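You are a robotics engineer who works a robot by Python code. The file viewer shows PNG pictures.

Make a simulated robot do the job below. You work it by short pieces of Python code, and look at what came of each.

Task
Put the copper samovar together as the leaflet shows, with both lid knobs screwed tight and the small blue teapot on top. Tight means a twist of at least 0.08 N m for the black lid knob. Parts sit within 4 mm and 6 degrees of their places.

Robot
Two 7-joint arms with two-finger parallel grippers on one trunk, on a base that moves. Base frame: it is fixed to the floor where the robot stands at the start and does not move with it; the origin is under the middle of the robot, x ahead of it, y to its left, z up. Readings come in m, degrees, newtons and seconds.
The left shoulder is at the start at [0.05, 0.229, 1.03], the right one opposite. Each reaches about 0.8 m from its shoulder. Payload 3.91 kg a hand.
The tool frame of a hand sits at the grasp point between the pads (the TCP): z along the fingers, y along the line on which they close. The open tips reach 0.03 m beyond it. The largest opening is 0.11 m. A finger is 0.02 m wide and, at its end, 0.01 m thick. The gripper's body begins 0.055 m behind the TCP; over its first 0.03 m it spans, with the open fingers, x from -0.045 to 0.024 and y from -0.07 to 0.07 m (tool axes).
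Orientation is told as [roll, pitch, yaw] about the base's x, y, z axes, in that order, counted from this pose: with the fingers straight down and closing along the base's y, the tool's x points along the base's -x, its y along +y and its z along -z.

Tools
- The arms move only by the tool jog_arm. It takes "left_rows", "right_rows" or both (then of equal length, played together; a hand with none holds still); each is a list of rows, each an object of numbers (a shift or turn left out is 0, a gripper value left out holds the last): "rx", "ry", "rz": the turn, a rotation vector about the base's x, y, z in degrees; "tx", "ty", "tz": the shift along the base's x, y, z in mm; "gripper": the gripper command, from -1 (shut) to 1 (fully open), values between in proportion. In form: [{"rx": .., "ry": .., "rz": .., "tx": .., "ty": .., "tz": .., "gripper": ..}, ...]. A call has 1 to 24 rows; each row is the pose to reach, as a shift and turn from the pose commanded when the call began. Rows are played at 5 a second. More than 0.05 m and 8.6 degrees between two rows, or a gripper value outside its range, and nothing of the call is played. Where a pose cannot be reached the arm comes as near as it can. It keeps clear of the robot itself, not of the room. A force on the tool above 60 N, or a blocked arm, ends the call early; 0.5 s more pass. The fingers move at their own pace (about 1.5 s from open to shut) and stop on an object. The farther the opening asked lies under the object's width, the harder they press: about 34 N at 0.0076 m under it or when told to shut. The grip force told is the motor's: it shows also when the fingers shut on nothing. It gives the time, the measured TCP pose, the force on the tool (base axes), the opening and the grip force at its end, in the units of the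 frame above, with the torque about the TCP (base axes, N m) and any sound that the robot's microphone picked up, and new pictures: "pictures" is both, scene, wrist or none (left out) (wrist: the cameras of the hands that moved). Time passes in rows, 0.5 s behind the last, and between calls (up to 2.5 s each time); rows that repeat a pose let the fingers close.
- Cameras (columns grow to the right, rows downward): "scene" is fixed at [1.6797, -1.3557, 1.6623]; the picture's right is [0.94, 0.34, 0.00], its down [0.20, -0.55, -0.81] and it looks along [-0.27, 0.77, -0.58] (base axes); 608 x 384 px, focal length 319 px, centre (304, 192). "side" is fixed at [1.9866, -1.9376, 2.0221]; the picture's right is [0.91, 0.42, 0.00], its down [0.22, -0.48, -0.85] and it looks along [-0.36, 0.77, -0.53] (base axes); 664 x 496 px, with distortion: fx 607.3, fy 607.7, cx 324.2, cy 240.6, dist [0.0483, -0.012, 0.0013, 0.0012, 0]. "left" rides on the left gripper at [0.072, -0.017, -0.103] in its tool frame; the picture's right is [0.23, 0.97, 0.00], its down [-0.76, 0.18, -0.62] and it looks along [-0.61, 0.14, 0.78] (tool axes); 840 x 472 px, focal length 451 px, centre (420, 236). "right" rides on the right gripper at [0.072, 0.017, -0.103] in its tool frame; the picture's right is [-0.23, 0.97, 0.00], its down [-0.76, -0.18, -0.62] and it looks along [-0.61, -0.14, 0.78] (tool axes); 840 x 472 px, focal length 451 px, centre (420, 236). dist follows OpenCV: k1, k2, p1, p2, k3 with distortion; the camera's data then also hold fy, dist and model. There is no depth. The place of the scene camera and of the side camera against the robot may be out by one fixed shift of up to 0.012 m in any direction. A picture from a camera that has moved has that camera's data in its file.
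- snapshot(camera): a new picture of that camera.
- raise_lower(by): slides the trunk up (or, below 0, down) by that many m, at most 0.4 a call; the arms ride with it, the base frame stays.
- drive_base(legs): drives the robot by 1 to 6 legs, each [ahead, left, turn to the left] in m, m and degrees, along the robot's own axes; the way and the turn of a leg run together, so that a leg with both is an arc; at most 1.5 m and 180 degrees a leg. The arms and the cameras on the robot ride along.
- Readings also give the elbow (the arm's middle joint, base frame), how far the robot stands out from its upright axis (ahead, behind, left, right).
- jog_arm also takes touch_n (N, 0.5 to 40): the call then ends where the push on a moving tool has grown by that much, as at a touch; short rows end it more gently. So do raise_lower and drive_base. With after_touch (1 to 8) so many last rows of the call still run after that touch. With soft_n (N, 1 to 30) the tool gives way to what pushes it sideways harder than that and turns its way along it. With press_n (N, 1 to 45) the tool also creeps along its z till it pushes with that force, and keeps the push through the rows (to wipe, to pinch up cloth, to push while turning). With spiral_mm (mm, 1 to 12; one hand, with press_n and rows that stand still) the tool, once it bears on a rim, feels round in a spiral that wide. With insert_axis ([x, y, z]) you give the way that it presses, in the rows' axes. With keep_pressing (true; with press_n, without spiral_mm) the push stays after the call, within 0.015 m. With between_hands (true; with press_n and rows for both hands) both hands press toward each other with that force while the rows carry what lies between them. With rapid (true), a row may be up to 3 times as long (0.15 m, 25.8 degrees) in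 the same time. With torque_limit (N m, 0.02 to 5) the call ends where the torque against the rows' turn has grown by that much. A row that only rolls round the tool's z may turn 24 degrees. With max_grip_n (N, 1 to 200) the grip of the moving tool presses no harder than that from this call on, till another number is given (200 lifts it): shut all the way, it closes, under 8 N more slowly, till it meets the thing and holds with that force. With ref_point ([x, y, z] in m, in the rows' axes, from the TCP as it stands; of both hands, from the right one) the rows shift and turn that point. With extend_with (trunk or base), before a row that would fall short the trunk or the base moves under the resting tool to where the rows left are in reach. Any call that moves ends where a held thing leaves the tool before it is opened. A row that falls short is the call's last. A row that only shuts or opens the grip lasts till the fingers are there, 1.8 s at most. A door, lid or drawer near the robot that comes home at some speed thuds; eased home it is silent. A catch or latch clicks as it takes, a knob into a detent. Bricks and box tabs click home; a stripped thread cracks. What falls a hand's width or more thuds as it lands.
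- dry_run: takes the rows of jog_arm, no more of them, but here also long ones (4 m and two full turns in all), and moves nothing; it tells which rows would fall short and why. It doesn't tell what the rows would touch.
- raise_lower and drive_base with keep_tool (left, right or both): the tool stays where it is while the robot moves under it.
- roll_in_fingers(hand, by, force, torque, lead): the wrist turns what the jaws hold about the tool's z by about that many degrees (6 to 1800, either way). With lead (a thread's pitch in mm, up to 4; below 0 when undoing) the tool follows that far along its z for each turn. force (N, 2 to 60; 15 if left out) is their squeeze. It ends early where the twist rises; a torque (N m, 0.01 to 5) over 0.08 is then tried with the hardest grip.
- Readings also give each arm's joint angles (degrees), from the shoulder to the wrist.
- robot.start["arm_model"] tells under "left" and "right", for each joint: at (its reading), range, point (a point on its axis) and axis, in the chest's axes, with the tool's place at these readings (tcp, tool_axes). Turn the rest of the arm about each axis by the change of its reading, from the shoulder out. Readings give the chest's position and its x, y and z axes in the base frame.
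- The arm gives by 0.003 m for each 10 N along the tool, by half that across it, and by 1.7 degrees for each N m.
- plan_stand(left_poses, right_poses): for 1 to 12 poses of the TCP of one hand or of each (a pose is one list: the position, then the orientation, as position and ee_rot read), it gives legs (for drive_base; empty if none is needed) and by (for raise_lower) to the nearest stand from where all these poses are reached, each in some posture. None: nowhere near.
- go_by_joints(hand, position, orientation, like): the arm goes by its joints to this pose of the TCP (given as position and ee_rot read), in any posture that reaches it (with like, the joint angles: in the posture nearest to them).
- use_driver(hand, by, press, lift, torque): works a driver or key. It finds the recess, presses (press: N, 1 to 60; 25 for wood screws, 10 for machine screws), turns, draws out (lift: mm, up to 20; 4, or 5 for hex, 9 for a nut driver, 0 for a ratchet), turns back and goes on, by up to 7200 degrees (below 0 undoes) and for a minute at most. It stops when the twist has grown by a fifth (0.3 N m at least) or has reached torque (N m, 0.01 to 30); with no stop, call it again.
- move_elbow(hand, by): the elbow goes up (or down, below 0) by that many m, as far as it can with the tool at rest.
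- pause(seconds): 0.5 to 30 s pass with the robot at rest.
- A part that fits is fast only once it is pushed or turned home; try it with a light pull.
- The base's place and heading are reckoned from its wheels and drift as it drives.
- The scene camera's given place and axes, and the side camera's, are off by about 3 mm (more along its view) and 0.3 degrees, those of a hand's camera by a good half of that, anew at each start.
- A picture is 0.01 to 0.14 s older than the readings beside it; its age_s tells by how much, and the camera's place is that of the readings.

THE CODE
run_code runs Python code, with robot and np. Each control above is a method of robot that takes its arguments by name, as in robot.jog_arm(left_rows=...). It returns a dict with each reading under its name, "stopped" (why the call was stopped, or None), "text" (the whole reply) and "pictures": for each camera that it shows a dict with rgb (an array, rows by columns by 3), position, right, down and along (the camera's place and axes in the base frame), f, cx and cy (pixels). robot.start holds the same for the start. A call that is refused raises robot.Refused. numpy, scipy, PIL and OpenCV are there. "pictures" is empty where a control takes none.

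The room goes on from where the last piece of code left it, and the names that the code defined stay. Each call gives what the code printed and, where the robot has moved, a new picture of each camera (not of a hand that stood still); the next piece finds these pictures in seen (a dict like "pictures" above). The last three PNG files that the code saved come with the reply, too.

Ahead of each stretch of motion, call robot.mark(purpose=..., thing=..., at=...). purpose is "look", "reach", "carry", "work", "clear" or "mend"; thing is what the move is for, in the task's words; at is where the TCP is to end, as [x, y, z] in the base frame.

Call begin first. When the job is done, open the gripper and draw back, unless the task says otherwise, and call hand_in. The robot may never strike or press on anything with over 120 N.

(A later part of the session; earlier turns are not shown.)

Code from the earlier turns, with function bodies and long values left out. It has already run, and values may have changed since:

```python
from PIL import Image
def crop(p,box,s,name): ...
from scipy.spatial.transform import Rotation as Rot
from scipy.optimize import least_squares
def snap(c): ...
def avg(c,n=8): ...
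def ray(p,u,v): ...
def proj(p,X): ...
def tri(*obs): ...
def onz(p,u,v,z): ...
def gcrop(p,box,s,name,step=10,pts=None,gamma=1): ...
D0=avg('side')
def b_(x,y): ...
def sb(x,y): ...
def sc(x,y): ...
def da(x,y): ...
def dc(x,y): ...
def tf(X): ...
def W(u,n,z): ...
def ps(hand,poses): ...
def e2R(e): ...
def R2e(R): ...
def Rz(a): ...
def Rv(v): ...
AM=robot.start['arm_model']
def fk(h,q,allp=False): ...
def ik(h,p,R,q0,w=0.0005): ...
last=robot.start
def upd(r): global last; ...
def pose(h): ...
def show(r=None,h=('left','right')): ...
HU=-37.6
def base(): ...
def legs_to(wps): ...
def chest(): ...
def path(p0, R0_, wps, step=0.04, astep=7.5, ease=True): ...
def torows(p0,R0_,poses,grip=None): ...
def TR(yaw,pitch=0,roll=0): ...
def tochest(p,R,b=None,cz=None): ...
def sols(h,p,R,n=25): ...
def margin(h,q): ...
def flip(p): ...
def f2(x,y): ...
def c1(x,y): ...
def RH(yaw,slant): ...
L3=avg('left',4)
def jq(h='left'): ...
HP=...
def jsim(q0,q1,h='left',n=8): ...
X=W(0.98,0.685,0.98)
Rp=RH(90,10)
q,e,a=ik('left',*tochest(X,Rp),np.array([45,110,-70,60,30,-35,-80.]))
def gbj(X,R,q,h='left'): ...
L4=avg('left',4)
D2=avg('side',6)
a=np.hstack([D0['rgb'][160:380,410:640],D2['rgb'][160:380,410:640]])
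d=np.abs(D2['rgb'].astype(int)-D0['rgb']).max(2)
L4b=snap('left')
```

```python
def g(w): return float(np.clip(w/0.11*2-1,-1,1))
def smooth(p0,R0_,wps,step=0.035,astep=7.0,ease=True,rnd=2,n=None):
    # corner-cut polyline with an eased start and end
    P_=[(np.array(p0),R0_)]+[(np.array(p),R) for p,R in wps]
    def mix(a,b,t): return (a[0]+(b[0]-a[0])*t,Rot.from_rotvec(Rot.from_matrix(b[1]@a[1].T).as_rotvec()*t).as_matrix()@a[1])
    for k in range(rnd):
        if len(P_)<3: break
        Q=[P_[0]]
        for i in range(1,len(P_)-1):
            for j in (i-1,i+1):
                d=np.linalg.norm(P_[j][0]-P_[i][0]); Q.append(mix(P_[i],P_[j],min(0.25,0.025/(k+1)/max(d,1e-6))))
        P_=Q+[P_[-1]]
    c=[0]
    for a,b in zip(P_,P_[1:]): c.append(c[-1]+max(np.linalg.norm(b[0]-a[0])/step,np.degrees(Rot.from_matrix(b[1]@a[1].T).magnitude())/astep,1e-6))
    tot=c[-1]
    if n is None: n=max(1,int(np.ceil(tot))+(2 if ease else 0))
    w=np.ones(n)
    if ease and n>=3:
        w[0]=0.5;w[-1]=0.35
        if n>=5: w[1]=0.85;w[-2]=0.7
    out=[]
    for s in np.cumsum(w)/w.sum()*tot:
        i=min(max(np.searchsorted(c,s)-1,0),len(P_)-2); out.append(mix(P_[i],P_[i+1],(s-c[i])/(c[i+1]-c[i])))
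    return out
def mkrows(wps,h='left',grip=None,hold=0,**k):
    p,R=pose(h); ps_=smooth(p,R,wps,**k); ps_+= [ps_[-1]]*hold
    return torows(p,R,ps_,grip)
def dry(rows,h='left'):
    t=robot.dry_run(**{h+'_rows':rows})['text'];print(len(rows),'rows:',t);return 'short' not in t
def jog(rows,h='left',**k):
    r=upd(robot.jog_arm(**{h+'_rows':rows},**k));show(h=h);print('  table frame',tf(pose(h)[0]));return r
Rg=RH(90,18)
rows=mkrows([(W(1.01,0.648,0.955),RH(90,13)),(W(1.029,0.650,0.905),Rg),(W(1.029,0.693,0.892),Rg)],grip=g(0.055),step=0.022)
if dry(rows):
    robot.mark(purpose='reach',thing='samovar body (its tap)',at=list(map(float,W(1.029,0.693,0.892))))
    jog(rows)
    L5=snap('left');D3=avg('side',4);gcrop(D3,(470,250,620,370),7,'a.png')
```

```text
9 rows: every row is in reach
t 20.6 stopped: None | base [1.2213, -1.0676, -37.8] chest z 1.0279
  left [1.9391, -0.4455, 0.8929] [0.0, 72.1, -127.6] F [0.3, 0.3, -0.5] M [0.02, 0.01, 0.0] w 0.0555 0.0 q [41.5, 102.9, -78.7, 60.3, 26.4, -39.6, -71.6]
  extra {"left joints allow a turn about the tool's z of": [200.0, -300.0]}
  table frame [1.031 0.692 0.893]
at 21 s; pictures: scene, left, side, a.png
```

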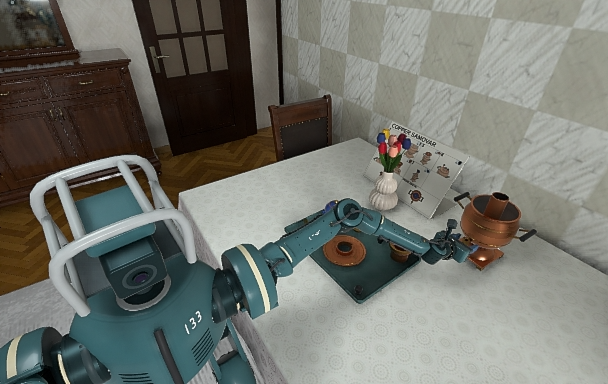

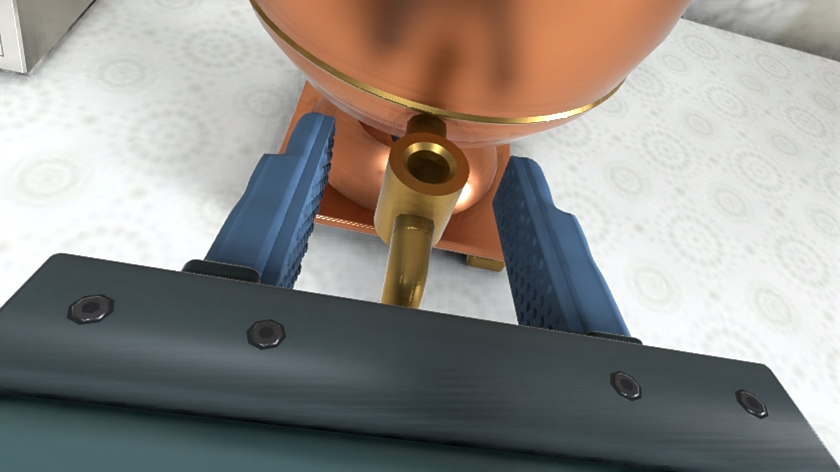

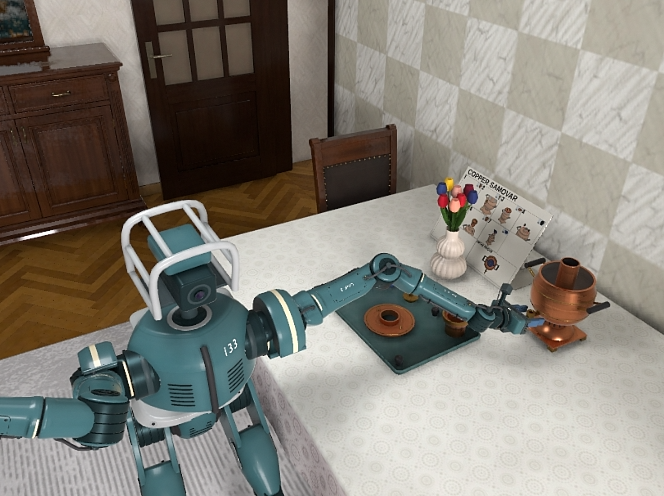

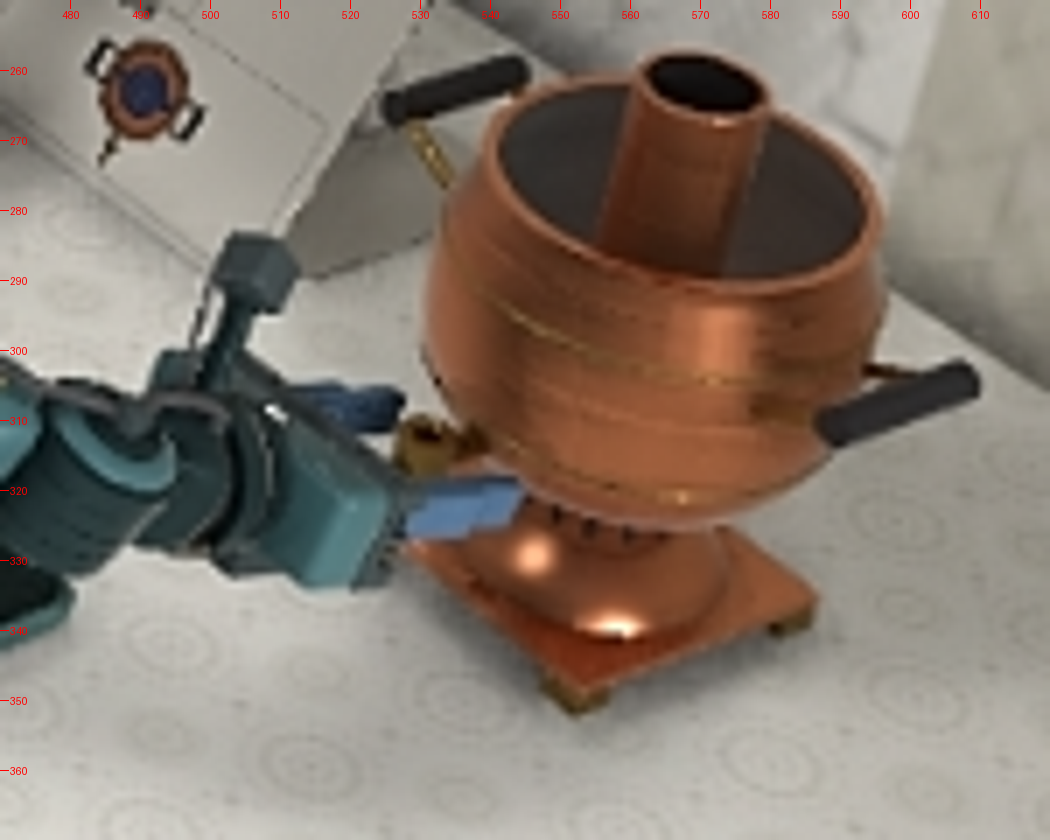

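```python
X,e=tri((L4,489,323),(L5,429,163.5));print(tf(X),e, tf(onz(L5,429,163.5,.904)))
p,R=pose('left');print(R.T@(X-p))
robot.mark(purpose='carry',thing='samovar body',at=list(map(float,W(1.16,0.26,0.893))))
jog([dict(gripper=-1)])
p,R=pose('left')
rows=mkrows([(W(1.06,0.60,0.8945),R)],step=0.010)
if dry(rows): jog(rows)
```

```text
[1.031 0.706 0.896] [array([-0.4,  0.3]), array([ 0.6, -0.5])] [1.03  0.698 0.904]
[0.0071 0.0005 0.0126]
t 21.6 stopped: None | base [1.2213, -1.0676, -37.8] chest z 1.0279
  left [1.9393, -0.4456, 0.8933] [0.1, 72.0, -127.6] F [0.5, 0.3, 0.4] M [0.05, 0.1, -0.06] w 0.0229 33.9 q [41.5, 103.0, -78.5, 60.3, 26.9, -39.4, -72.1]
  extra {'left_mean force': [0.36, 0.2, 0.33], 'right_mean force': [-0.14, 0.04, 0.08], "left joints allow a turn about the tool's z of": [200.0, -300.0]}
  table frame [1.031 0.692 0.893]
12 rows: every row is in reach
t 24.5 stopped: None | base [1.2213, -1.0676, -37.8] chest z 1.0296
  left [1.9054, -0.5304, 0.8918] [0.0, 72.1, -127.2] F [3.1, 8.5, 0.2] M [-0.08, 0.25, 0.05] w 0.0227 33.7 q [41.1, 110.3, -76.2, 86.3, 22.9, -58.0, -64.4]
  extra {"left joints allow a turn about the tool's z of": [210.0, -300.0]}
  table frame [1.056 0.604 0.892]
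at 24 s; pictures: scene, left, side
```

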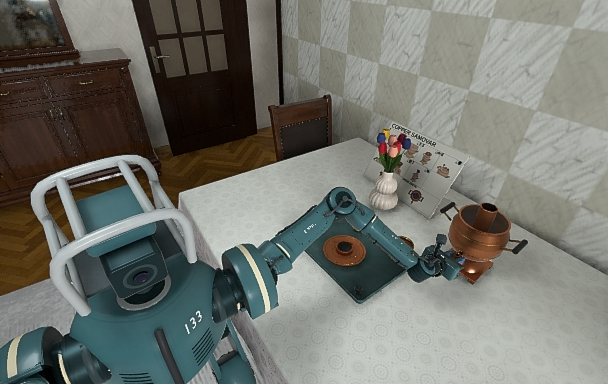

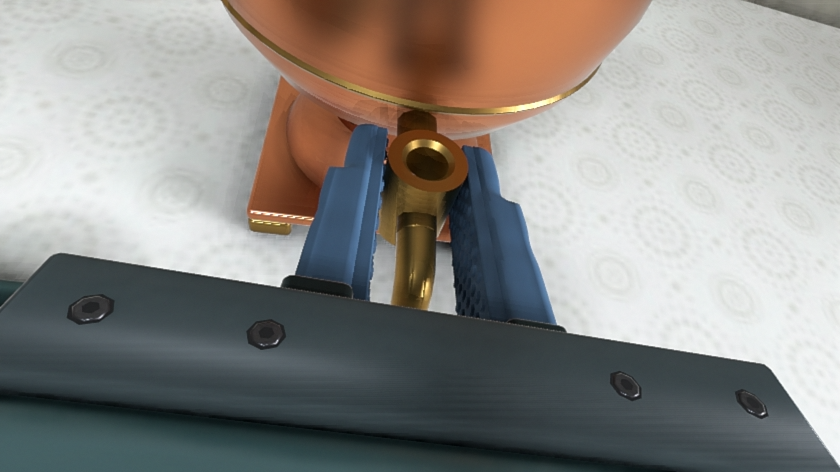

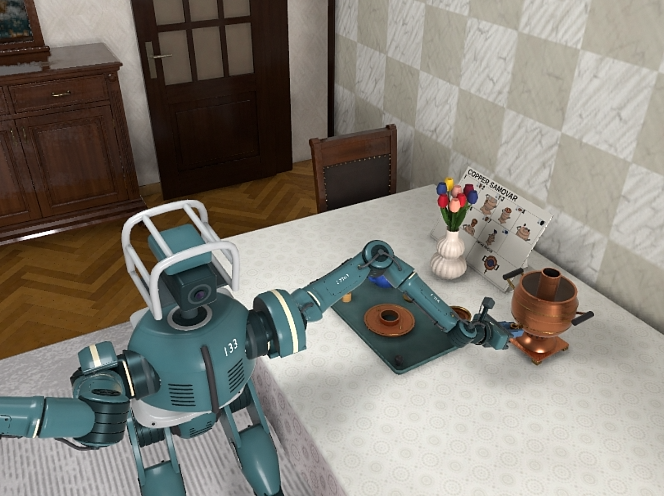

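```python
p,R=pose('left')
rows=mkrows([(W(1.145,0.43,0.8925),R),(W(1.15,0.275,0.8925),R)],n=24)
if dry(rows):
    robot.mark(purpose='carry',thing='samovar body',at=list(map(float,W(1.15,0.275,0.893))))
    jog(rows)
```

```text
24 rows: every row is in reach
t 31.0 stopped: None | base [1.2213, -1.0676, -37.8] chest z 1.0311
  left [1.7816, -0.8517, 0.8928] [0.0, 72.2, -127.5] F [6.3, 6.8, 1.7] M [0.17, -0.03, -0.03] w 0.0224 33.4 q [-33.7, 130.7, -1.6, 130.1, 55.8, -102.2, -23.8]
  extra {"left joints allow a turn about the tool's z of": [150.0, -200.0]}
  table frame [1.154 0.274 0.893]
at 31 s; pictures: scene, left, side
```

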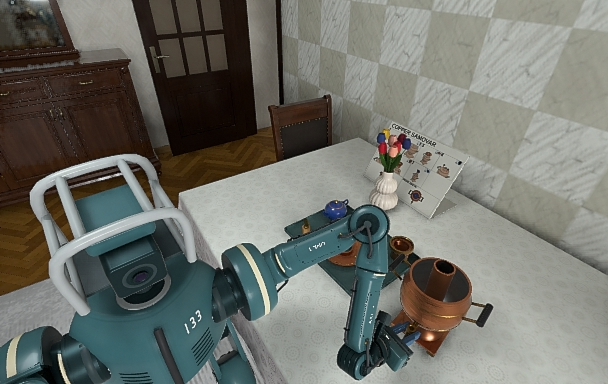

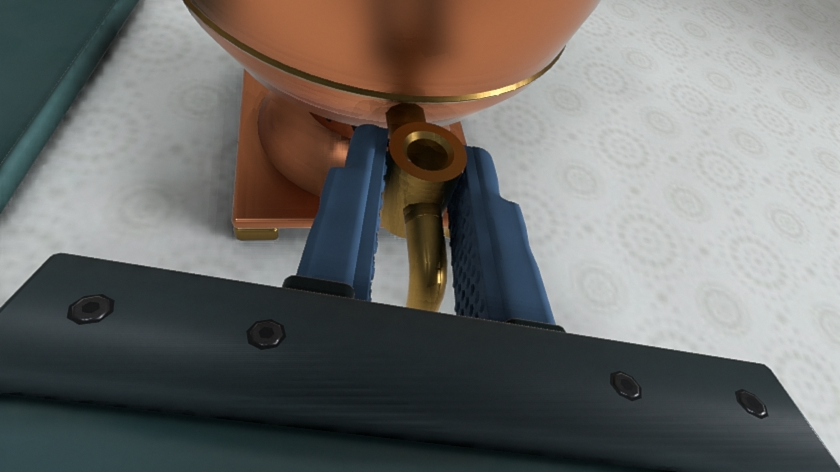

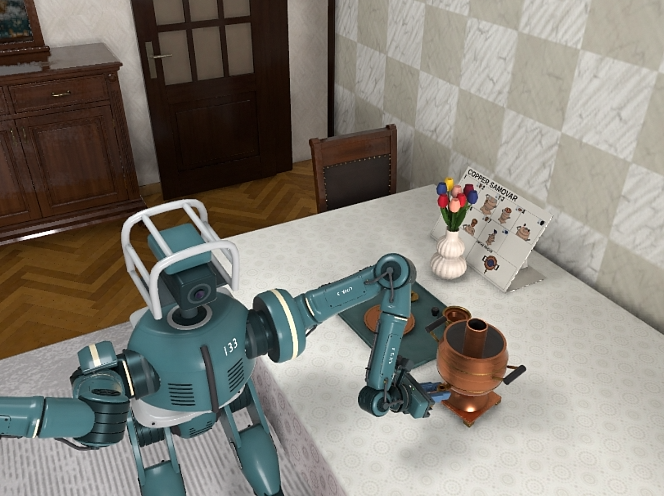

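```python
robot.mark(purpose='clear',thing='samovar body',at=list(map(float,W(1.14,0.215,0.96))))
jog([dict(gripper=g(0.06))])
L6=avg('left',4)
rows=mkrows([(W(1.154,0.235,0.912),RH(90,26)),(W(1.14,0.215,0.96),RH(90,36))],step=0.022,astep=5)
if dry(rows):
    jog(rows); L7=avg('left',4)
    Image.fromarray(L6['rgb']).save('a.png')
```

```text
t 32.4 stopped: None | base [1.2213, -1.0676, -37.8] chest z 1.031
  left [1.7805, -0.8506, 0.8936] [0.0, 72.2, -127.5] F [0.1, 0.3, 0.7] M [-0.01, 0.01, -0.01] w 0.0601 0.0 q [-33.7, 130.7, -1.5, 130.0, 55.8, -102.1, -23.9]
  extra {'left_mean force': [-0.03, 0.2, 0.19], 'right_mean force': [-0.08, -0.08, -0.05], "left joints allow a turn about the tool's z of": [150.0, -200.0]}
  table frame [1.152 0.275 0.894]
7 rows: every row is in reach
t 34.2 stopped: None | base [1.2213, -1.0676, -37.8] chest z 1.0316
  left [1.7315, -0.8921, 0.9616] [0.5, 53.7, -126.9] F [0.2, 0.4, 0.5] M [0.01, -0.03, -0.01] w 0.0601 0.1 q [-9.3, 130.4, 4.1, 136.6, 79.3, -98.8, -37.6]
  extra {"left joints allow a turn about the tool's z of": [130.0, -210.0]}
  table frame [1.139 0.212 0.962]
at 34 s; pictures: scene, left, side, a.png
```

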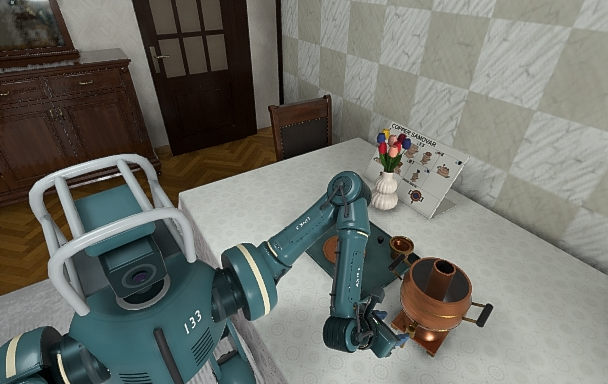

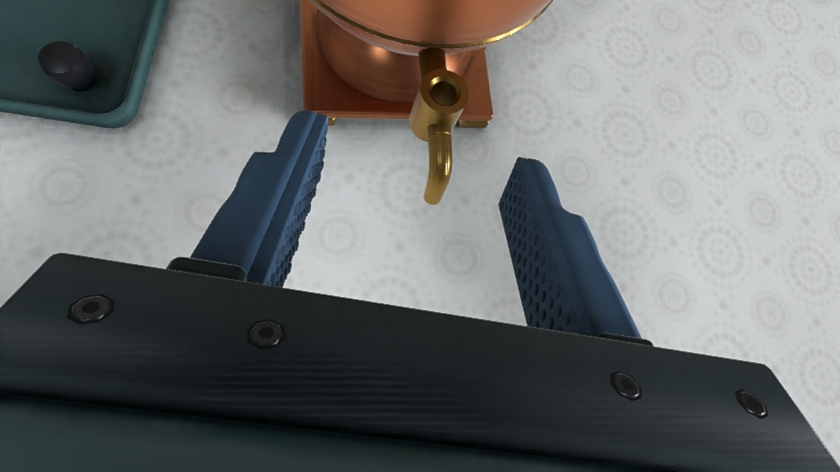

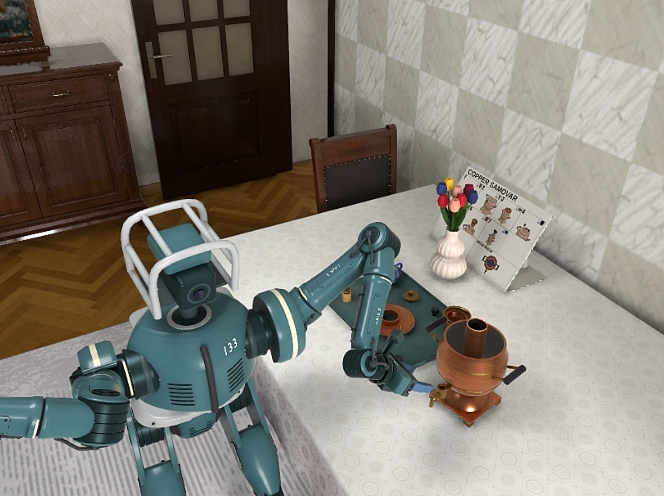

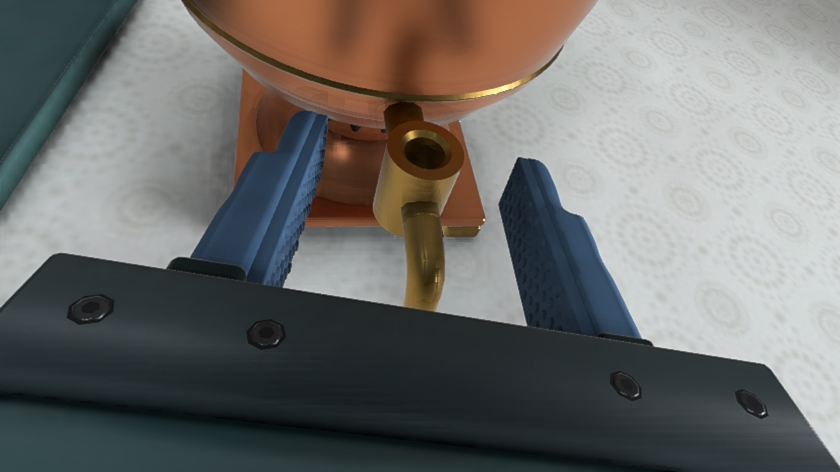

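```python
def circ(c,r,n=48):
    t=np.linspace(0,2*np.pi,n,endpoint=False); return np.array(c)+np.c_[r*np.cos(t),r*np.sin(t),0*t]
def fitc(obs,c0,r0,z=None,r=None):
    # obs: list of (pic,[pixels]); horizontal circle
    def un(x): return x[:2],(x[2] if z is None else z),(x[3] if r is None else r)
    def f(x):
        c,zz,rr=un(x);out=[]
        for p,px in obs:
            for u,v in px:
                Q=onz(p,u,v,zz); d=Q[:2]-c; n=np.linalg.norm(d); Qc=np.r_[c+d/n*rr,zz]; t=np.r_[-d[1],d[0],0]/n
                a=proj(p,Qc);b=proj(p,Qc+t*1e-4)-a;b/=np.linalg.norm(b); out.append(b[0]*(v-a[1])-b[1]*(u-a[0]))
        return np.r_[out,1e-3*(x[2]-c0[2]),1e-3*(x[3]-r0)]
    s=least_squares(f,np.r_[c0,r0],x_scale=1e-3,loss='soft_l1');c,zz,rr=un(s.x)
    return np.r_[c,zz],rr,np.sqrt(np.mean(s.fun**2))
gcrop(L6,(360,90,500,250),7,'a.png');gcrop(L7,(390,40,510,210),6,'b.png')
print(tf(tri((L6,426,150),(L7,444.5,92))[0]),tri((L6,426,150),(L7,444.5,92))[1])
```

```text
[1.15  0.288 0.906] [array([1.9, 0.2]), array([-1.2, -0.2])]
at 34 s; pictures: a.png, b.png
```

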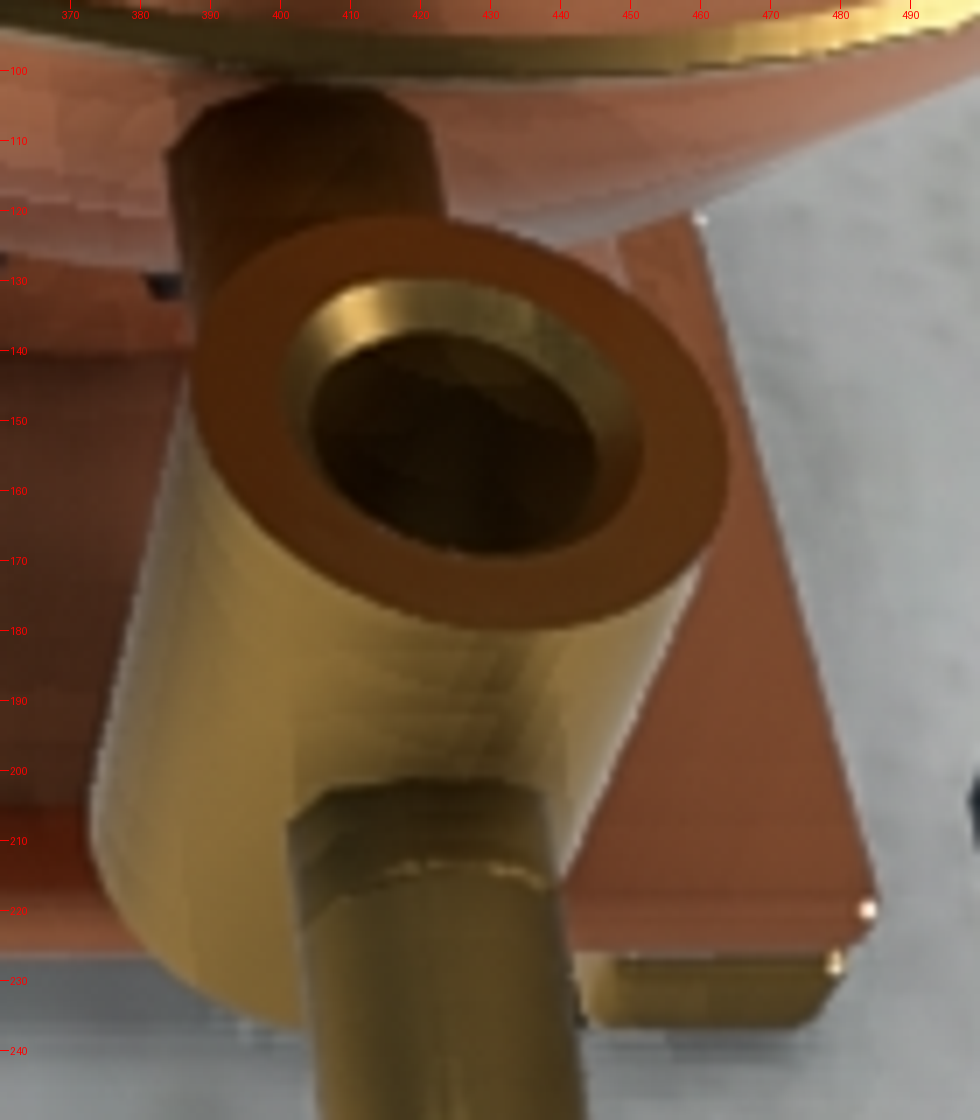

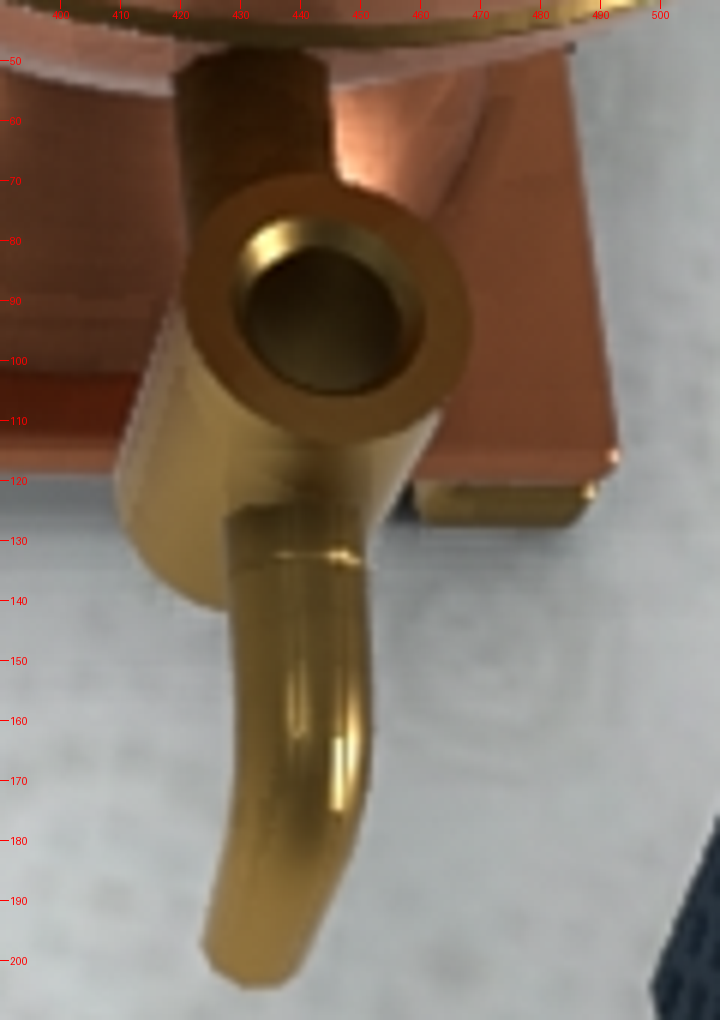

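```python
def cv(box,s,pts): return [(box[0]+x/s,box[1]+y/s) for x,y in pts]
o6=cv((360,90),7,[(400,212),(190,375),(728,465),(520,631),(290,552),(640,300),(665,595),(260,252)])
o7=cv((390,40),6,[(305,172),(183,285),(474,325),(350,445),(240,400),(425,218),(440,408),(222,207)])
V,rv,e=fitc([(L6,o6),(L7,o7)],W(1.15,0.288,0.905),0.0115);print(tf(V),rv,e)
print('chamfer',fitc([(L6,cv((360,90),7,[(400,277),(282,385),(645,445),(500,553)]))],V,0.007,z=V[2]))
print('bore',fitc([(L6,cv((360,90),7,[(420,330),(311,415),(598,460),(540,368)]))],V,0.007,z=V[2]-0.0015))
for n,o in dict(pFR=((L6,485,220),(L7,493,116)),pFL=((L7,303,113),(L6,233,219)),foot=((L6,475,236.5),(L7,485.5,127.5))).items():
    X,e=tri(*o);print(n,tf(X),e)
a=onz(L7,310,118,.797);b=onz(L7,488,119.5,.797);print(tf(a),tf(b),np.degrees(np.arctan2(*(b-a)[[1,0]]))-HU)
a=onz(L6,315,226,.797);b=onz(L6,478,226,.797);print(tf(a),tf(b),np.degrees(np.arctan2(*(b-a)[[1,0]]))-HU)
print('knob2',tf(onz(L7,63,62,.812)),'tray corner',tf(onz(L7,128,122,.795)))
X=W(0.62,0.26,1.0);Rk=TR(85,-10)
for q0 in ([0,125,-30,100,100,-70,45.],[60,113,-60,90,100,-70,45.]):
    q,e,a=ik('left',*tochest(X,Rk),np.array(q0));print(q,e,a)
for q in sorted(sols('left',*tochest(X,Rk),40),key=lambda q:q[0]): print('  ',np.round(q),round(margin('left',q)),fk('left',q,True)[2][3])
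```

```text
[1.15  0.289 0.905] 0.011121457335505484 1.1192074679769937
chamfer (array([ 1.7873, -0.8372,  0.9052]), np.float64(0.0073854803575564495), np.float64(0.05602621041420115))
bore (array([ 1.7872, -0.8373,  0.9037]), np.float64(0.005906569937536748), np.float64(0.0160140108639583))
pFR [1.206 0.351 0.799] [array([1. , 0.6]), array([-0.8, -0.6])]
pFL [1.077 0.318 0.805] [array([ 0.8, -1. ]), array([-1.3,  1.2])]
foot [1.206 0.352 0.78 ] [array([1.2, 0.7]), array([-1. , -0.6])]
[1.08  0.319 0.797] [1.203 0.348 0.797] 13.461107901914978
[1.114 0.328 0.797] [1.201 0.348 0.797] 12.577896430620523
knob2 [0.938 0.312 0.812] tray corner [0.973 0.29  0.795]
[  18.1353  145.     -130.6384   81.9161  162.      -70.9562  -29.401 ] 0.08519851033930928 34.94397610222012
[  18.1348  145.     -130.6384   81.917   162.      -70.955   -29.4006] 0.08519843337746702 34.9439914484689
   [ 155.   81.    2.  107.  -95. -113. -109.] 2 [0.0517 0.5354 0.051 ]
   [ 155.   81.    2.  107.  -95. -113. -109.] 2 [0.0517 0.5354 0.051 ]
   [ 156.   78.    4.  107.  -98. -109. -109.] 6 [0.0583 0.5321 0.0675]
   [156.  76.   4. 107.  81. 108.  71.] 7 [0.0606 0.5305 0.0742]
   [160.  67.   8. 107.  75.  98.  73.] 10 [0.0726 0.5153 0.1183]
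   [ 163.   60.   12.  107. -110.  -91. -104.] 7 [0.0772 0.4988 0.1516]
   [ 163.   58.   12.  107. -111.  -90. -104.] 7 [0.0776 0.4952 0.1577]
   [165.  53.  14. 107.  65.  85.  78.] 5 [0.0776 0.4809 0.1797]
   [ 166.   52.   15.  107. -116.  -84. -101.] 4 [0.0772 0.4763 0.186 ]
   [166.  52.  15. 107.  64.  84.  79.] 4 [0.0771 0.4756 0.187 ]
   [166.  51.  15. 107.  63.  83.  79.] 4 [0.0769 0.474  0.1891]
   [168.  47.  17. 107.  60.  79.  81.] 2 [0.0744 0.4598 0.2065]
   [ 168.   47.   17.  107. -120.  -79.  -99.] 2 [0.0744 0.4598 0.2065]
   [168.  47.  17. 107.  60.  79.  81.] 2 [0.0744 0.4598 0.2065]
at 34 s; pictures: none, as the robot has not moved
```

```python
def ikm(h,p,R,q0):
    # IK that also keeps away from the joint ends
    rg=np.array(AM[h]['range']);q0=np.clip(q0,rg[:,0]+2.01,rg[:,1]-2.01)
    def f(q):
        a,b=fk(h,q); m=np.minimum(q-rg[:,0],rg[:,1]-q)
        return np.r_[(a-p)*100,Rot.from_matrix(b@R.T).as_rotvec()*20,0.0002*(q-q0),0.002*np.maximum(0,35-m)]
    s=least_squares(f,q0,bounds=(rg[:,0]+1,rg[:,1]-1),max_nfev=40); a,b=fk(h,s.x)
    return s.x,np.linalg.norm(a-p),np.degrees(Rot.from_matrix(b@R.T).magnitude())
PS=dict(key=(W(0.6,0.33,0.835),TR(65,-25)),keyup=(W(0.6,0.30,0.95),TR(65,-15)),keyin=(W(1.15,0.289,0.93),TR(104,-25)),lid=(W(0.76,0.40,0.81),TR(90)),lidup=(W(1.123,0.399,1.10),TR(90)),
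 k1=(W(0.80,0.54,0.805),TR(90)),k2=(W(0.938,0.312,0.805),TR(90)),kR=(W(1.177,0.412,1.07),TR(104)),cap=(W(0.70,0.52,0.805),TR(90)),crown=(W(0.89,0.55,0.83),TR(90)),pot=(W(0.575,0.495,0.83),TR(90,-10)),potup=(W(1.123,0.399,1.17),TR(190,-10)))
for us in (0.76,0.80,0.84):
  for cz in (1.03,1.10):
    B=np.r_[W(us-0.05,-0.239,0)[:2],HU];s=''
    for k,(X,R) in PS.items():
        q,e,a=ikm('left',*tochest(X,R,B,cz),np.array([20,120,-70,70,130,-60,45.]))
        s+=f" {k}:{margin('left',q):.0f}"+('' if e<0.002 and a<1 else f'(X{e*1000:.0f})')
        if us==0.8 and cz==1.10: print('     ',k,np.round(q))
    print(us,cz,s)
```

```text
0.76 1.03  key:15 keyup:1(X94) keyin:23 lid:10 lidup:7 k1:34 k2:28 kR:6(X14) cap:23 crown:36 pot:5 potup:1(X28)
0.76 1.1  key:11 keyup:1(X69) keyin:23 lid:20 lidup:20 k1:34 k2:33 kR:1 cap:28 crown:36 pot:13 potup:1(X10)
0.8 1.03  key:5 keyup:1(X87) keyin:24 lid:7 lidup:12 k1:31 k2:22 kR:7 cap:21 crown:35 pot:4 potup:1(X16)
      key [  26.  133. -146.  114.   88.   38.   38.]
      keyup [  16.  146. -121.  115.  163.  -19.  -33.]
      keyin [-33. 116.  15.  98.  89. -81. 125.]
      lid [  36.  130. -107.  100.  135.  -33.   29.]
      lidup [-15. 124.  -2.  57. 128. -93.  62.]
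      k1 [  63.  110. -112.   55.  129.  -60.   22.]
      k2 [ 32. 118. -78. 114. 100. -43.  84.]
      kR [-40. 126.  14.  39. 130. -93.  71.]
      cap [  67.  121. -120.   60.  132.  -57.   12.]
      crown [ 40. 102. -86.  48. 130. -65.  28.]
      pot [  65.  138. -126.   68.  136.  -44.   -2.]
      potup [ -37.  134.    4.   26.  135. -114.  148.]
0.8 1.1  key:1 keyup:1(X64) keyin:31 lid:17 lidup:22 k1:35 k2:29 kR:21 cap:26 crown:34 pot:9 potup:1
0.84 1.03  key:1(X2) keyup:1(X80) keyin:28 lid:5 lidup:14 k1:28 k2:16 kR:14 cap:18 crown:35 pot:3 potup:1(X7)
0.84 1.1  key:1(X8) keyup:1(X59) keyin:33 lid:14 lidup:23 k1:30 k2:24 kR:25 cap:22 crown:34 pot:7 potup:6
at 34 s; pictures: none, as the robot has not moved
```

```python
PS=dict(keyup=(W(0.61,0.33,0.93),TR(65,-18)),key=(W(0.6,0.33,0.85),TR(65,-18)),keyin=(W(1.15,0.289,0.945),TR(104,-18)),lid=(W(0.76,0.40,0.81),TR(90)),lidhi=(W(0.76,0.40,0.95),TR(90)),lidup=(W(1.123,0.399,1.10),TR(90)),
 k1=(W(0.80,0.54,0.805),TR(90)),k2=(W(0.938,0.312,0.805),TR(90)),kR=(W(1.177,0.412,1.07),TR(104)),cap=(W(0.70,0.52,0.805),TR(90)),crown=(W(0.89,0.55,0.83),TR(90)),pot=(W(0.575,0.495,0.83),TR(90)),pothi=(W(0.575,0.495,0.95),TR(90)),potup=(W(1.123,0.399,1.17),TR(190)))
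starts=[np.array(x,float) for x in ([20,120,-70,70,130,-60,45],[60,130,-120,100,110,-20,20],[-20,120,0,70,110,-80,80])]
def best(X,R,B=None,cz=None,st=None):
    o=[ikm('left',*tochest(X,R,B,cz),s) for s in (st or starts)]
    return max(o,key=lambda t:margin('left',t[0])-1000*t[1]*5-5*t[2])
for us in (0.70,0.78,0.81):
  for cz in (1.10,1.17):
    B=np.r_[W(us-0.05,-0.239,0)[:2],HU];s=''
    for k,(X,R) in PS.items():
        q,e,a=best(X,R,B,cz)
        s+=f" {k}:{margin('left',q):.0f}"+('' if e<0.002 and a<1 else f'(X{e*1000:.0f})')
        if us==0.78 and cz==1.17: print('     ',k,np.round(q))
    print(us,cz,s)
```

```text
0.7 1.1  keyup:6 key:19 keyin:18 lid:24 lidhi:14 lidup:5(X4) k1:44 k2:42 kR:6(X24) cap:33 crown:31 pot:20 pothi:10 potup:6(X18)
0.7 1.17  keyup:14 key:25 keyin:26 lid:35 lidhi:16 lidup:11 k1:22 k2:48 kR:6(X17) cap:18 crown:13 pot:19 pothi:16 potup:5(X4)
0.78 1.1  keyup:10 key:28 keyin:31 lid:18 lidhi:3 lidup:21 k1:37 k2:32 kR:17 cap:28 crown:44 pot:14 pothi:7 potup:11
      keyup [ -15.  121. -126.  117.   93.   56.   51.]
      key [ -31.  104. -109.  111.  108.   62.   46.]
      keyin [ 90.  77. -97.  91.  74. -91. 119.]
      lid [  41.  118. -113.   94.  131.  -26.   35.]
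      lidhi [ 36. 138. -96. 103. 131. -44.  34.]
      lidup [-23. 118.   5.  61. 122. -87.  66.]
      k1 [  68.   98. -135.   46.  149.  -52.   14.]
      k2 [ 15. 107. -70. 106.  96. -34.  90.]
      kR [-50. 124.  18.  40. 131. -85.  73.]
      cap [ 102.  123. -128.   53.  102.  -64.   19.]
      crown [  59.   90. -112.   38.  137.  -61.   25.]
      pot [  88.  132. -130.   52.  120.  -59.    2.]
      pothi [  62.  136. -117.   61.  135.  -64.   -1.]
      potup [-23. 128.  -2.  52. 135. -92. 159.]
0.78 1.17  keyup:21 key:33 keyin:24 lid:29 lidhi:9 lidup:28 k1:12 k2:38 kR:16 cap:19 crown:27 pot:15 pothi:11 potup:13
0.81 1.1  keyup:8 key:25 keyin:33 lid:16 lidhi:1 lidup:22 k1:34 k2:28 kR:22 cap:25 crown:44 pot:14 pothi:8 potup:15
0.81 1.17  keyup:15 key:33 keyin:31 lid:27 lidhi:6 lidup:29 k1:9 k2:35 kR:28 cap:18 crown:24 pot:14 pothi:13 potup:12
at 34 s; pictures: none, as the robot has not moved
```

```python
robot.mark(purpose='reach',thing='tap key',at=list(map(float,W(0.60,0.33,0.85))))
upd(robot.raise_lower(by=0.12));show(h='left')
L=legs_to([(W(0.735,-0.239,0),HU)]);print(L)
upd(robot.drive_base(legs=L));show(h='left');print(tf(np.r_[base()[:2],0]))
L8=avg('left',4)
for X,R in [(W(0.62,0.285,0.95),TR(65,-18)),(W(0.61,0.30,0.93),TR(65,-18))]:
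  for s in starts+[np.array([-15,121,-126,117,93,56,51.])]:
    q,e,a=ikm('left',*tochest(X,R),s);print(np.round(q),round(e,4),round(a,2),round(margin('left',q)))
```

```text
t 36.2 stopped: None | base [1.2213, -1.0676, -37.8] chest z 1.1507
  left [1.7308, -0.8926, 1.0789] [0.6, 53.9, -126.9] F [0.5, 0.0, 0.2] M [0.0, 0.03, -0.03] w 0.0601 0.0 q [-9.4, 130.7, 4.0, 136.6, 79.4, -98.6, -37.3]
[[-0.10670776633486743, -0.0005922117199191029, 0.19999999999998863]]
t 37.7 stopped: None | base [1.132, -1.002, -37.3] chest z 1.1496
  left [1.6458, -0.8264, 1.0803] [0.7, 53.9, -126.6] F [-0.3, 0.4, -0.2] M [-0.01, 0.0, -0.01] w 0.0601 0.0 q [-9.3, 130.7, 4.0, 136.6, 79.4, -98.6, -37.4]
[ 0.731 -0.241  0.   ]
[ -13.  131. -131.  127.   87.   55.   48.] 0.0001 0.01 16
[ -14.  131. -130.  127.   88.   56.   47.] 0.0001 0.01 16
[ -17.  129. -129.  127.   89.   59.   47.] 0.0001 0.01 17
[ -38.  121. -120.  127.   95.   73.   48.] 0.0 0.0 17
[   2.  134. -134.  123.   83.   44.   48.] 0.0001 0.02 13
[  25.  146. -125.  124.  163.   -1.  -35.] 0.0339 11.71 1
[  -1.  132. -133.  123.   85.   46.   48.] 0.0 0.0 14
[ -36.  117. -119.  123.   98.   71.   49.] 0.0 0.0 21
at 38 s; pictures: scene, right, left, side
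```

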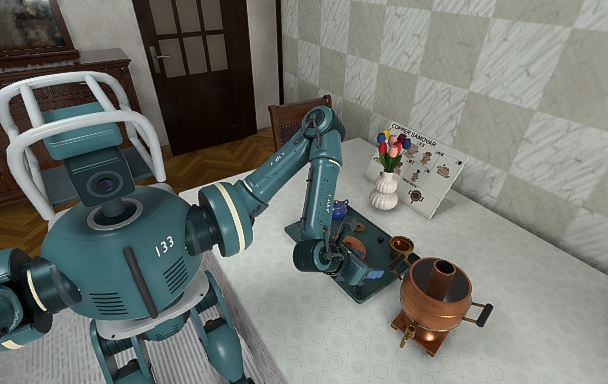

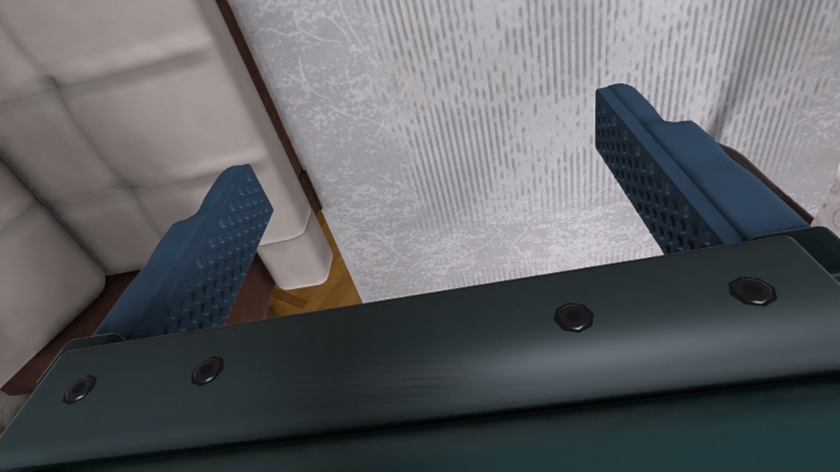

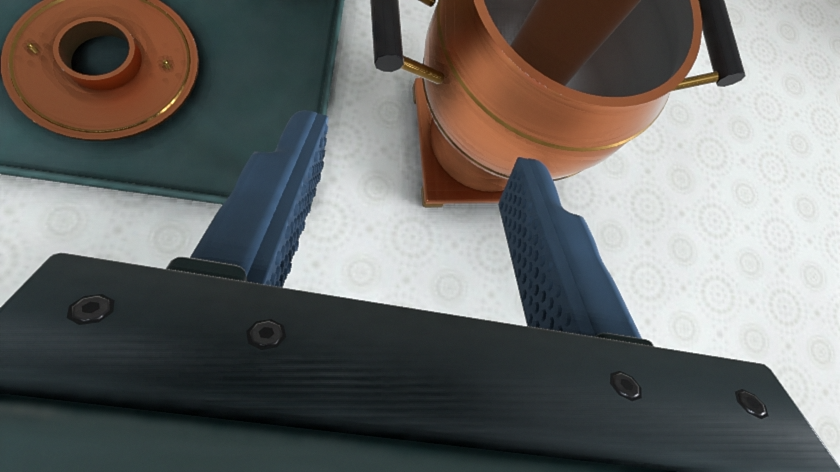

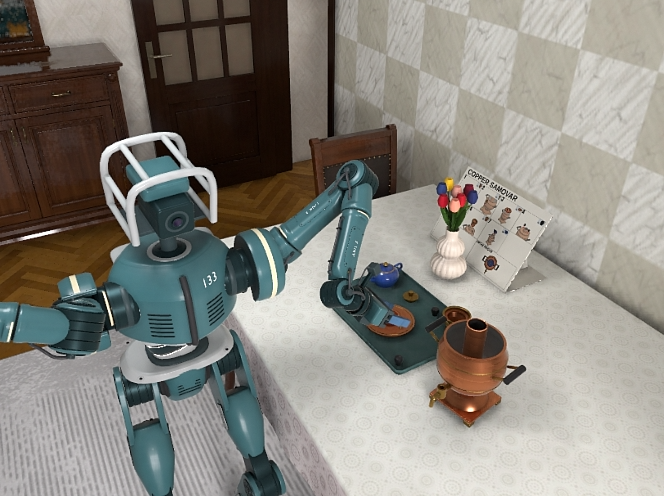

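```python
X=W(0.62,0.295,0.945);Rk=TR(65,-18)
q,e,a=ikm('left',*tochest(X,Rk),np.array([-15,128,-128,125,88,57,47.]));print(q,e,a)
jsim(jq(),q)
gcrop(L8,(0,0,220,160),5,'a.png',step=20)
```

```text
[ -36.8359  120.6339 -119.037   125.4148   95.5771   71.6369   49.3971] 1.923499007078942e-06 0.0004342432782519564
0.0 [1.031 0.212 1.08 ] max n 0.237 min z 1.062 elbow [0.833 0.223 1.347]
0.12 [1.001 0.219 0.978] max n 0.25 min z 0.953 elbow [0.842 0.231 1.334]
0.25 [0.95  0.214 0.897] max n 0.257 min z 0.868 elbow [0.849 0.238 1.322]
0.38 [0.891 0.207 0.843] max n 0.272 min z 0.809 elbow [0.853 0.245 1.31 ]
0.5 [0.831 0.206 0.814] max n 0.284 min z 0.777 elbow [0.856 0.25  1.299]
0.62 [0.773 0.216 0.809] max n 0.299 min z 0.772 elbow [0.857 0.255 1.29 ]
0.75 [0.716 0.238 0.828] max n 0.325 min z 0.794 elbow [0.857 0.259 1.282]
0.88 [0.662 0.267 0.873] max n 0.342 min z 0.842 elbow [0.857 0.262 1.275]
1.0 [0.62  0.295 0.945] max n 0.348 min z 0.917 elbow [0.858 0.264 1.27 ]
at 38 s; pictures: a.png
```

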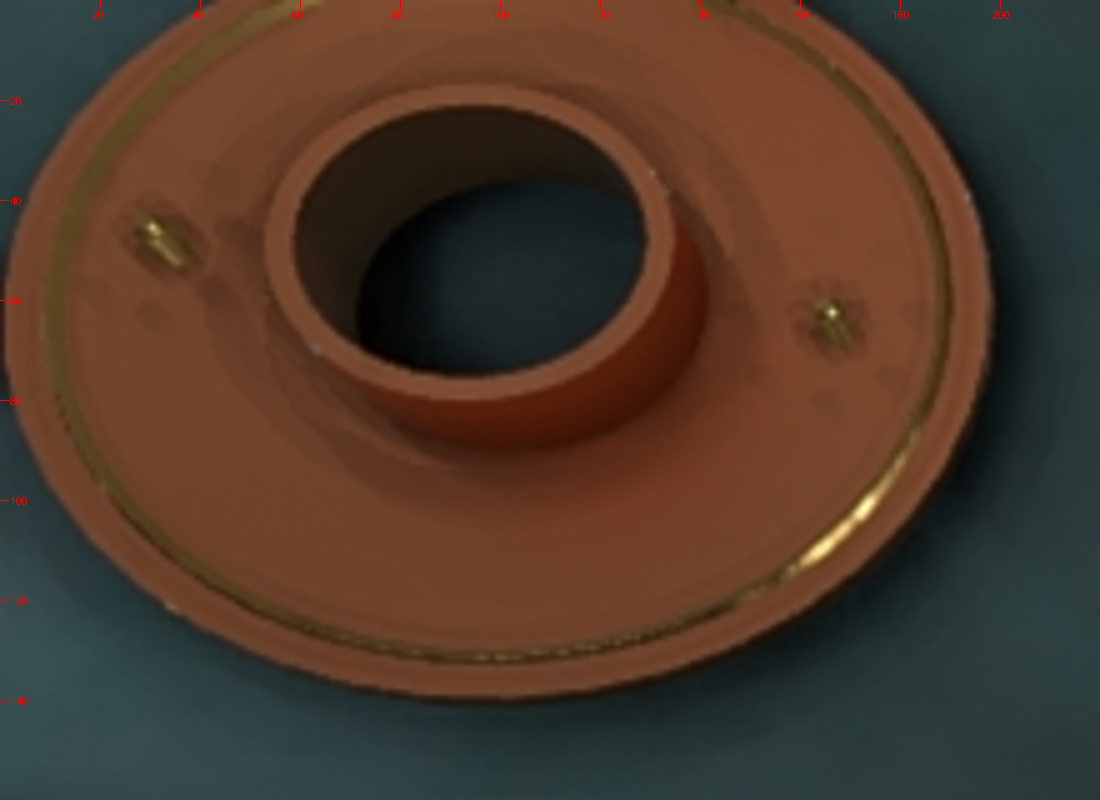

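```python
def jmin(q0,q1,h='left'):
    c,C=chest();m=9;mx=0
    for t in np.linspace(0,1,17):
        p,R=fk(h,q0+(q1-q0)*t);p=c+C@p;R=C@R
        hp=np.array([tf(p+R@x) for x in HP]);m=min(m,hp[:,2].min());mx=max(mx,hp[:,1].max())
    return m,mx
NAT=[np.array(x,float) for x in ([0,125,-80,90,0,50,0],[-30,125,-100,100,60,60,-60],[40,120,-90,80,-50,60,40])]
for X,R in [(W(0.68,0.42,1.0),RH(80,70)),(W(0.66,0.43,1.02),RH(75,66)),(W(0.68,0.45,1.03),RH(80,65))]:
  for s in NAT:
    q,e,a=ikm('left',*tochest(X,R),s);print(np.round(q),round(e,4),round(a,2),round(margin('left',q)),jmin(jq(),q))
print()
PS=dict(keyup=(W(0.61,0.34,0.93),RH(65,70)),key=(W(0.6,0.33,0.85),RH(65,70)),mid=(W(0.85,0.28,0.95),RH(85,70)),keyin=(W(1.15,0.289,0.945),RH(104,70)),lid=(W(0.76,0.40,0.81),RH(90,90)),lidhi=(W(0.76,0.40,0.95),RH(90,90)),lidup=(W(1.123,0.399,1.10),RH(90,90)),
 k1=(W(0.80,0.54,0.805),RH(90,90)),k2=(W(0.938,0.312,0.805),RH(90,90)),kR=(W(1.177,0.412,1.07),RH(104,90)),cap=(W(0.70,0.52,0.805),RH(90,90)),crown=(W(0.89,0.55,0.83),RH(90,90)),pot=(W(0.575,0.495,0.83),RH(90,90)),pothi=(W(0.575,0.495,0.95),RH(90,90)),potup=(W(1.123,0.399,1.17),RH(190,90)))
for k,(X,R) in PS.items():
    q,e,a=best(X,R,st=NAT);print(k,np.round(q),round(e,4),round(a,1),round(margin('left',q)))
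```

```text
[ -16.  141. -112.  109.   69.   40.  -80.] 0.0 0.0 6 (np.float64(0.859), np.float64(0.478))
[ -37.  135. -110.  109.   84.   57.  -86.] 0.0 0.0 12 (np.float64(0.809), np.float64(0.476))
[  -9.  143. -112.  109.   61.   35.  -76.] 0.0 0.01 4 (np.float64(0.883), np.float64(0.479))
[ -21.  137. -118.  107.   78.   52.  -92.] 0.0 0.0 10 (np.float64(0.839), np.float64(0.481))
[ -38.  131. -116.  107.   89.   65.  -94.] 0.0 0.0 16 (np.float64(0.799), np.float64(0.478))
[ -12.  141. -118.  107.   70.   44.  -89.] 0.0 0.01 6 (np.float64(0.868), np.float64(0.484))
[ -20.  141. -113.  105.   74.   45.  -81.] 0.0 0.01 6 (np.float64(0.86), np.float64(0.497))
[ -38.  135. -113.  105.   87.   60.  -84.] 0.0 0.0 12 (np.float64(0.813), np.float64(0.495))
[ -20.  141. -113.  105.   74.   45.  -81.] 0.0 0.0 6 (np.float64(0.86), np.float64(0.497))

keyup [ -31.  118. -120.  116.   96.   68. -126.] 0.0 0.0 27
key [ -16.  109. -123.  113.  105.   60. -136.] 0.0 0.0 24
mid [ 45. 144. -82. 142.  71. -50. -80.] 0.0 0.0 2
keyin [-41. 120.  15.  92. -85.  71. 122.] 0.0 0.0 25
lid [  1. 117. -94.  96.   8.  21.  -9.] 0.0 0.0 30
lidhi [-32. 138. -92. 103.  48.  47. -39.] 0.0 0.0 9
lidup [-22. 121.   3.  58. -54.  88.  64.] 0.0 0.0 26
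k1 [ -5.  98. -82.  48.  -5.  50.   4.] 0.0 0.0 46
k2 [ 39. 108. -85. 108. -88.  43.  89.] 0.0 0.0 36
kR [-48. 127.  11.  38. -42.  87.  70.] 0.0 0.0 18
cap [  -0.  100. -108.   55.   24.   48.  -20.] 0.0 0.0 39
crown [ 41.  93. -90.  40. -47.  63.  26.] 0.0 0.0 38
pot [ -33.   91. -114.   54.   68.   64.  -48.] 0.0 0.0 33
pothi [ -39.  100. -125.   60.   75.   80.  -52.] 0.0 0.0 22
potup [-25. 135. -13.  48. -32.  91. 153.] 0.0 0.0 12
at 38 s; pictures: none, as the robot has not moved
```

```python
res=[]
for X,R in [(W(0.70,0.50,1.05),RH(85,60)),(W(0.70,0.47,1.02),RH(85,60)),(W(0.72,0.50,1.05),RH(85,68)),(W(0.72,0.47,1.05),RH(85,55)),(W(0.70,0.48,1.0),RH(80,65))]:
  for s in [np.array([0,135,-100,90,40,25,-50.]),np.array([-15,135,-100,90,60,35,-70.])]:
    q,e,a=ik('left',*tochest(X,R),s);print(tf(X),np.round(q),round(e,4),round(a,2),round(margin('left',q)),jmin(jq(),q))
```

```text
[0.7  0.5  1.05] [  -3.  145. -106.   98.   48.   27.  -55.] 0.0 0.0 2 (np.float64(0.943), np.float64(0.533))
[0.7  0.5  1.05] [ -13.  142. -108.   98.   64.   35.  -65.] 0.0 0.0 5 (np.float64(0.904), np.float64(0.532))
[0.7  0.47 1.02] [  -4.  145. -107.  106.   64.   23.  -72.] 0.0 0.0 2 (np.float64(0.916), np.float64(0.502))
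[0.7  0.47 1.02] [  -8.  144. -107.  106.   70.   27.  -76.] 0.0 0.0 3 (np.float64(0.9), np.float64(0.502))
[0.72 0.5  1.05] [  -8.  143. -104.   92.   38.   37.  -41.] 0.0 0.0 4 (np.float64(0.931), np.float64(0.551))
[0.72 0.5  1.05] [ -22.  140. -106.   92.   57.   45.  -53.] 0.0 0.0 7 (np.float64(0.888), np.float64(0.551))
[0.72 0.47 1.05] [ -28.  145. -106.  110.   91.   42.  -84.] 0.0 0.0 2 (np.float64(0.854), np.float64(0.493))
[0.72 0.47 1.05] [ -28.  145. -106.  110.   91.   42.  -84.] 0.0 0.0 2 (np.float64(0.854), np.float64(0.493))
[0.7  0.48 1.  ] [   5.  142. -107.  100.   39.   23.  -56.] 0.0 0.0 5 (np.float64(0.941), np.float64(0.526))
[0.7  0.48 1.  ] [ -10.  138. -108.  100.   64.   33.  -72.] 0.0 0.0 9 (np.float64(0.887), np.float64(0.525))
at 38 s; pictures: none, as the robot has not moved
```

```python
X,R=W(0.70,0.48,1.0),RH(80,65)
q,e,a=ik('left',*tochest(X,R),np.array([0,135,-100,90,40,25,-50.]))
robot.mark(purpose='reach',thing='tap key',at=list(map(float,W(0.60,0.33,0.85))))
gbj(X,R,q);show(h='left')
L9=avg('left',4)
rows=mkrows([(W(0.615,0.355,0.925),RH(65,70))],step=0.03);dry(rows)
```

```text
t 41.6 stopped: None | base [1.1316, -1.0017, -37.3] chest z 1.1497
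  left [1.5471, -0.4113, 0.9991] [-0.1, 25.1, -137.8] F [0.2, -0.8, 0.0] M [0.01, -0.01, -0.03] w 0.0601 0.1 q [5.9, 141.9, -106.5, 99.6, 37.4, 22.8, -54.8]
8 rows: every row is in reach
at 42 s; pictures: scene, left, side
```

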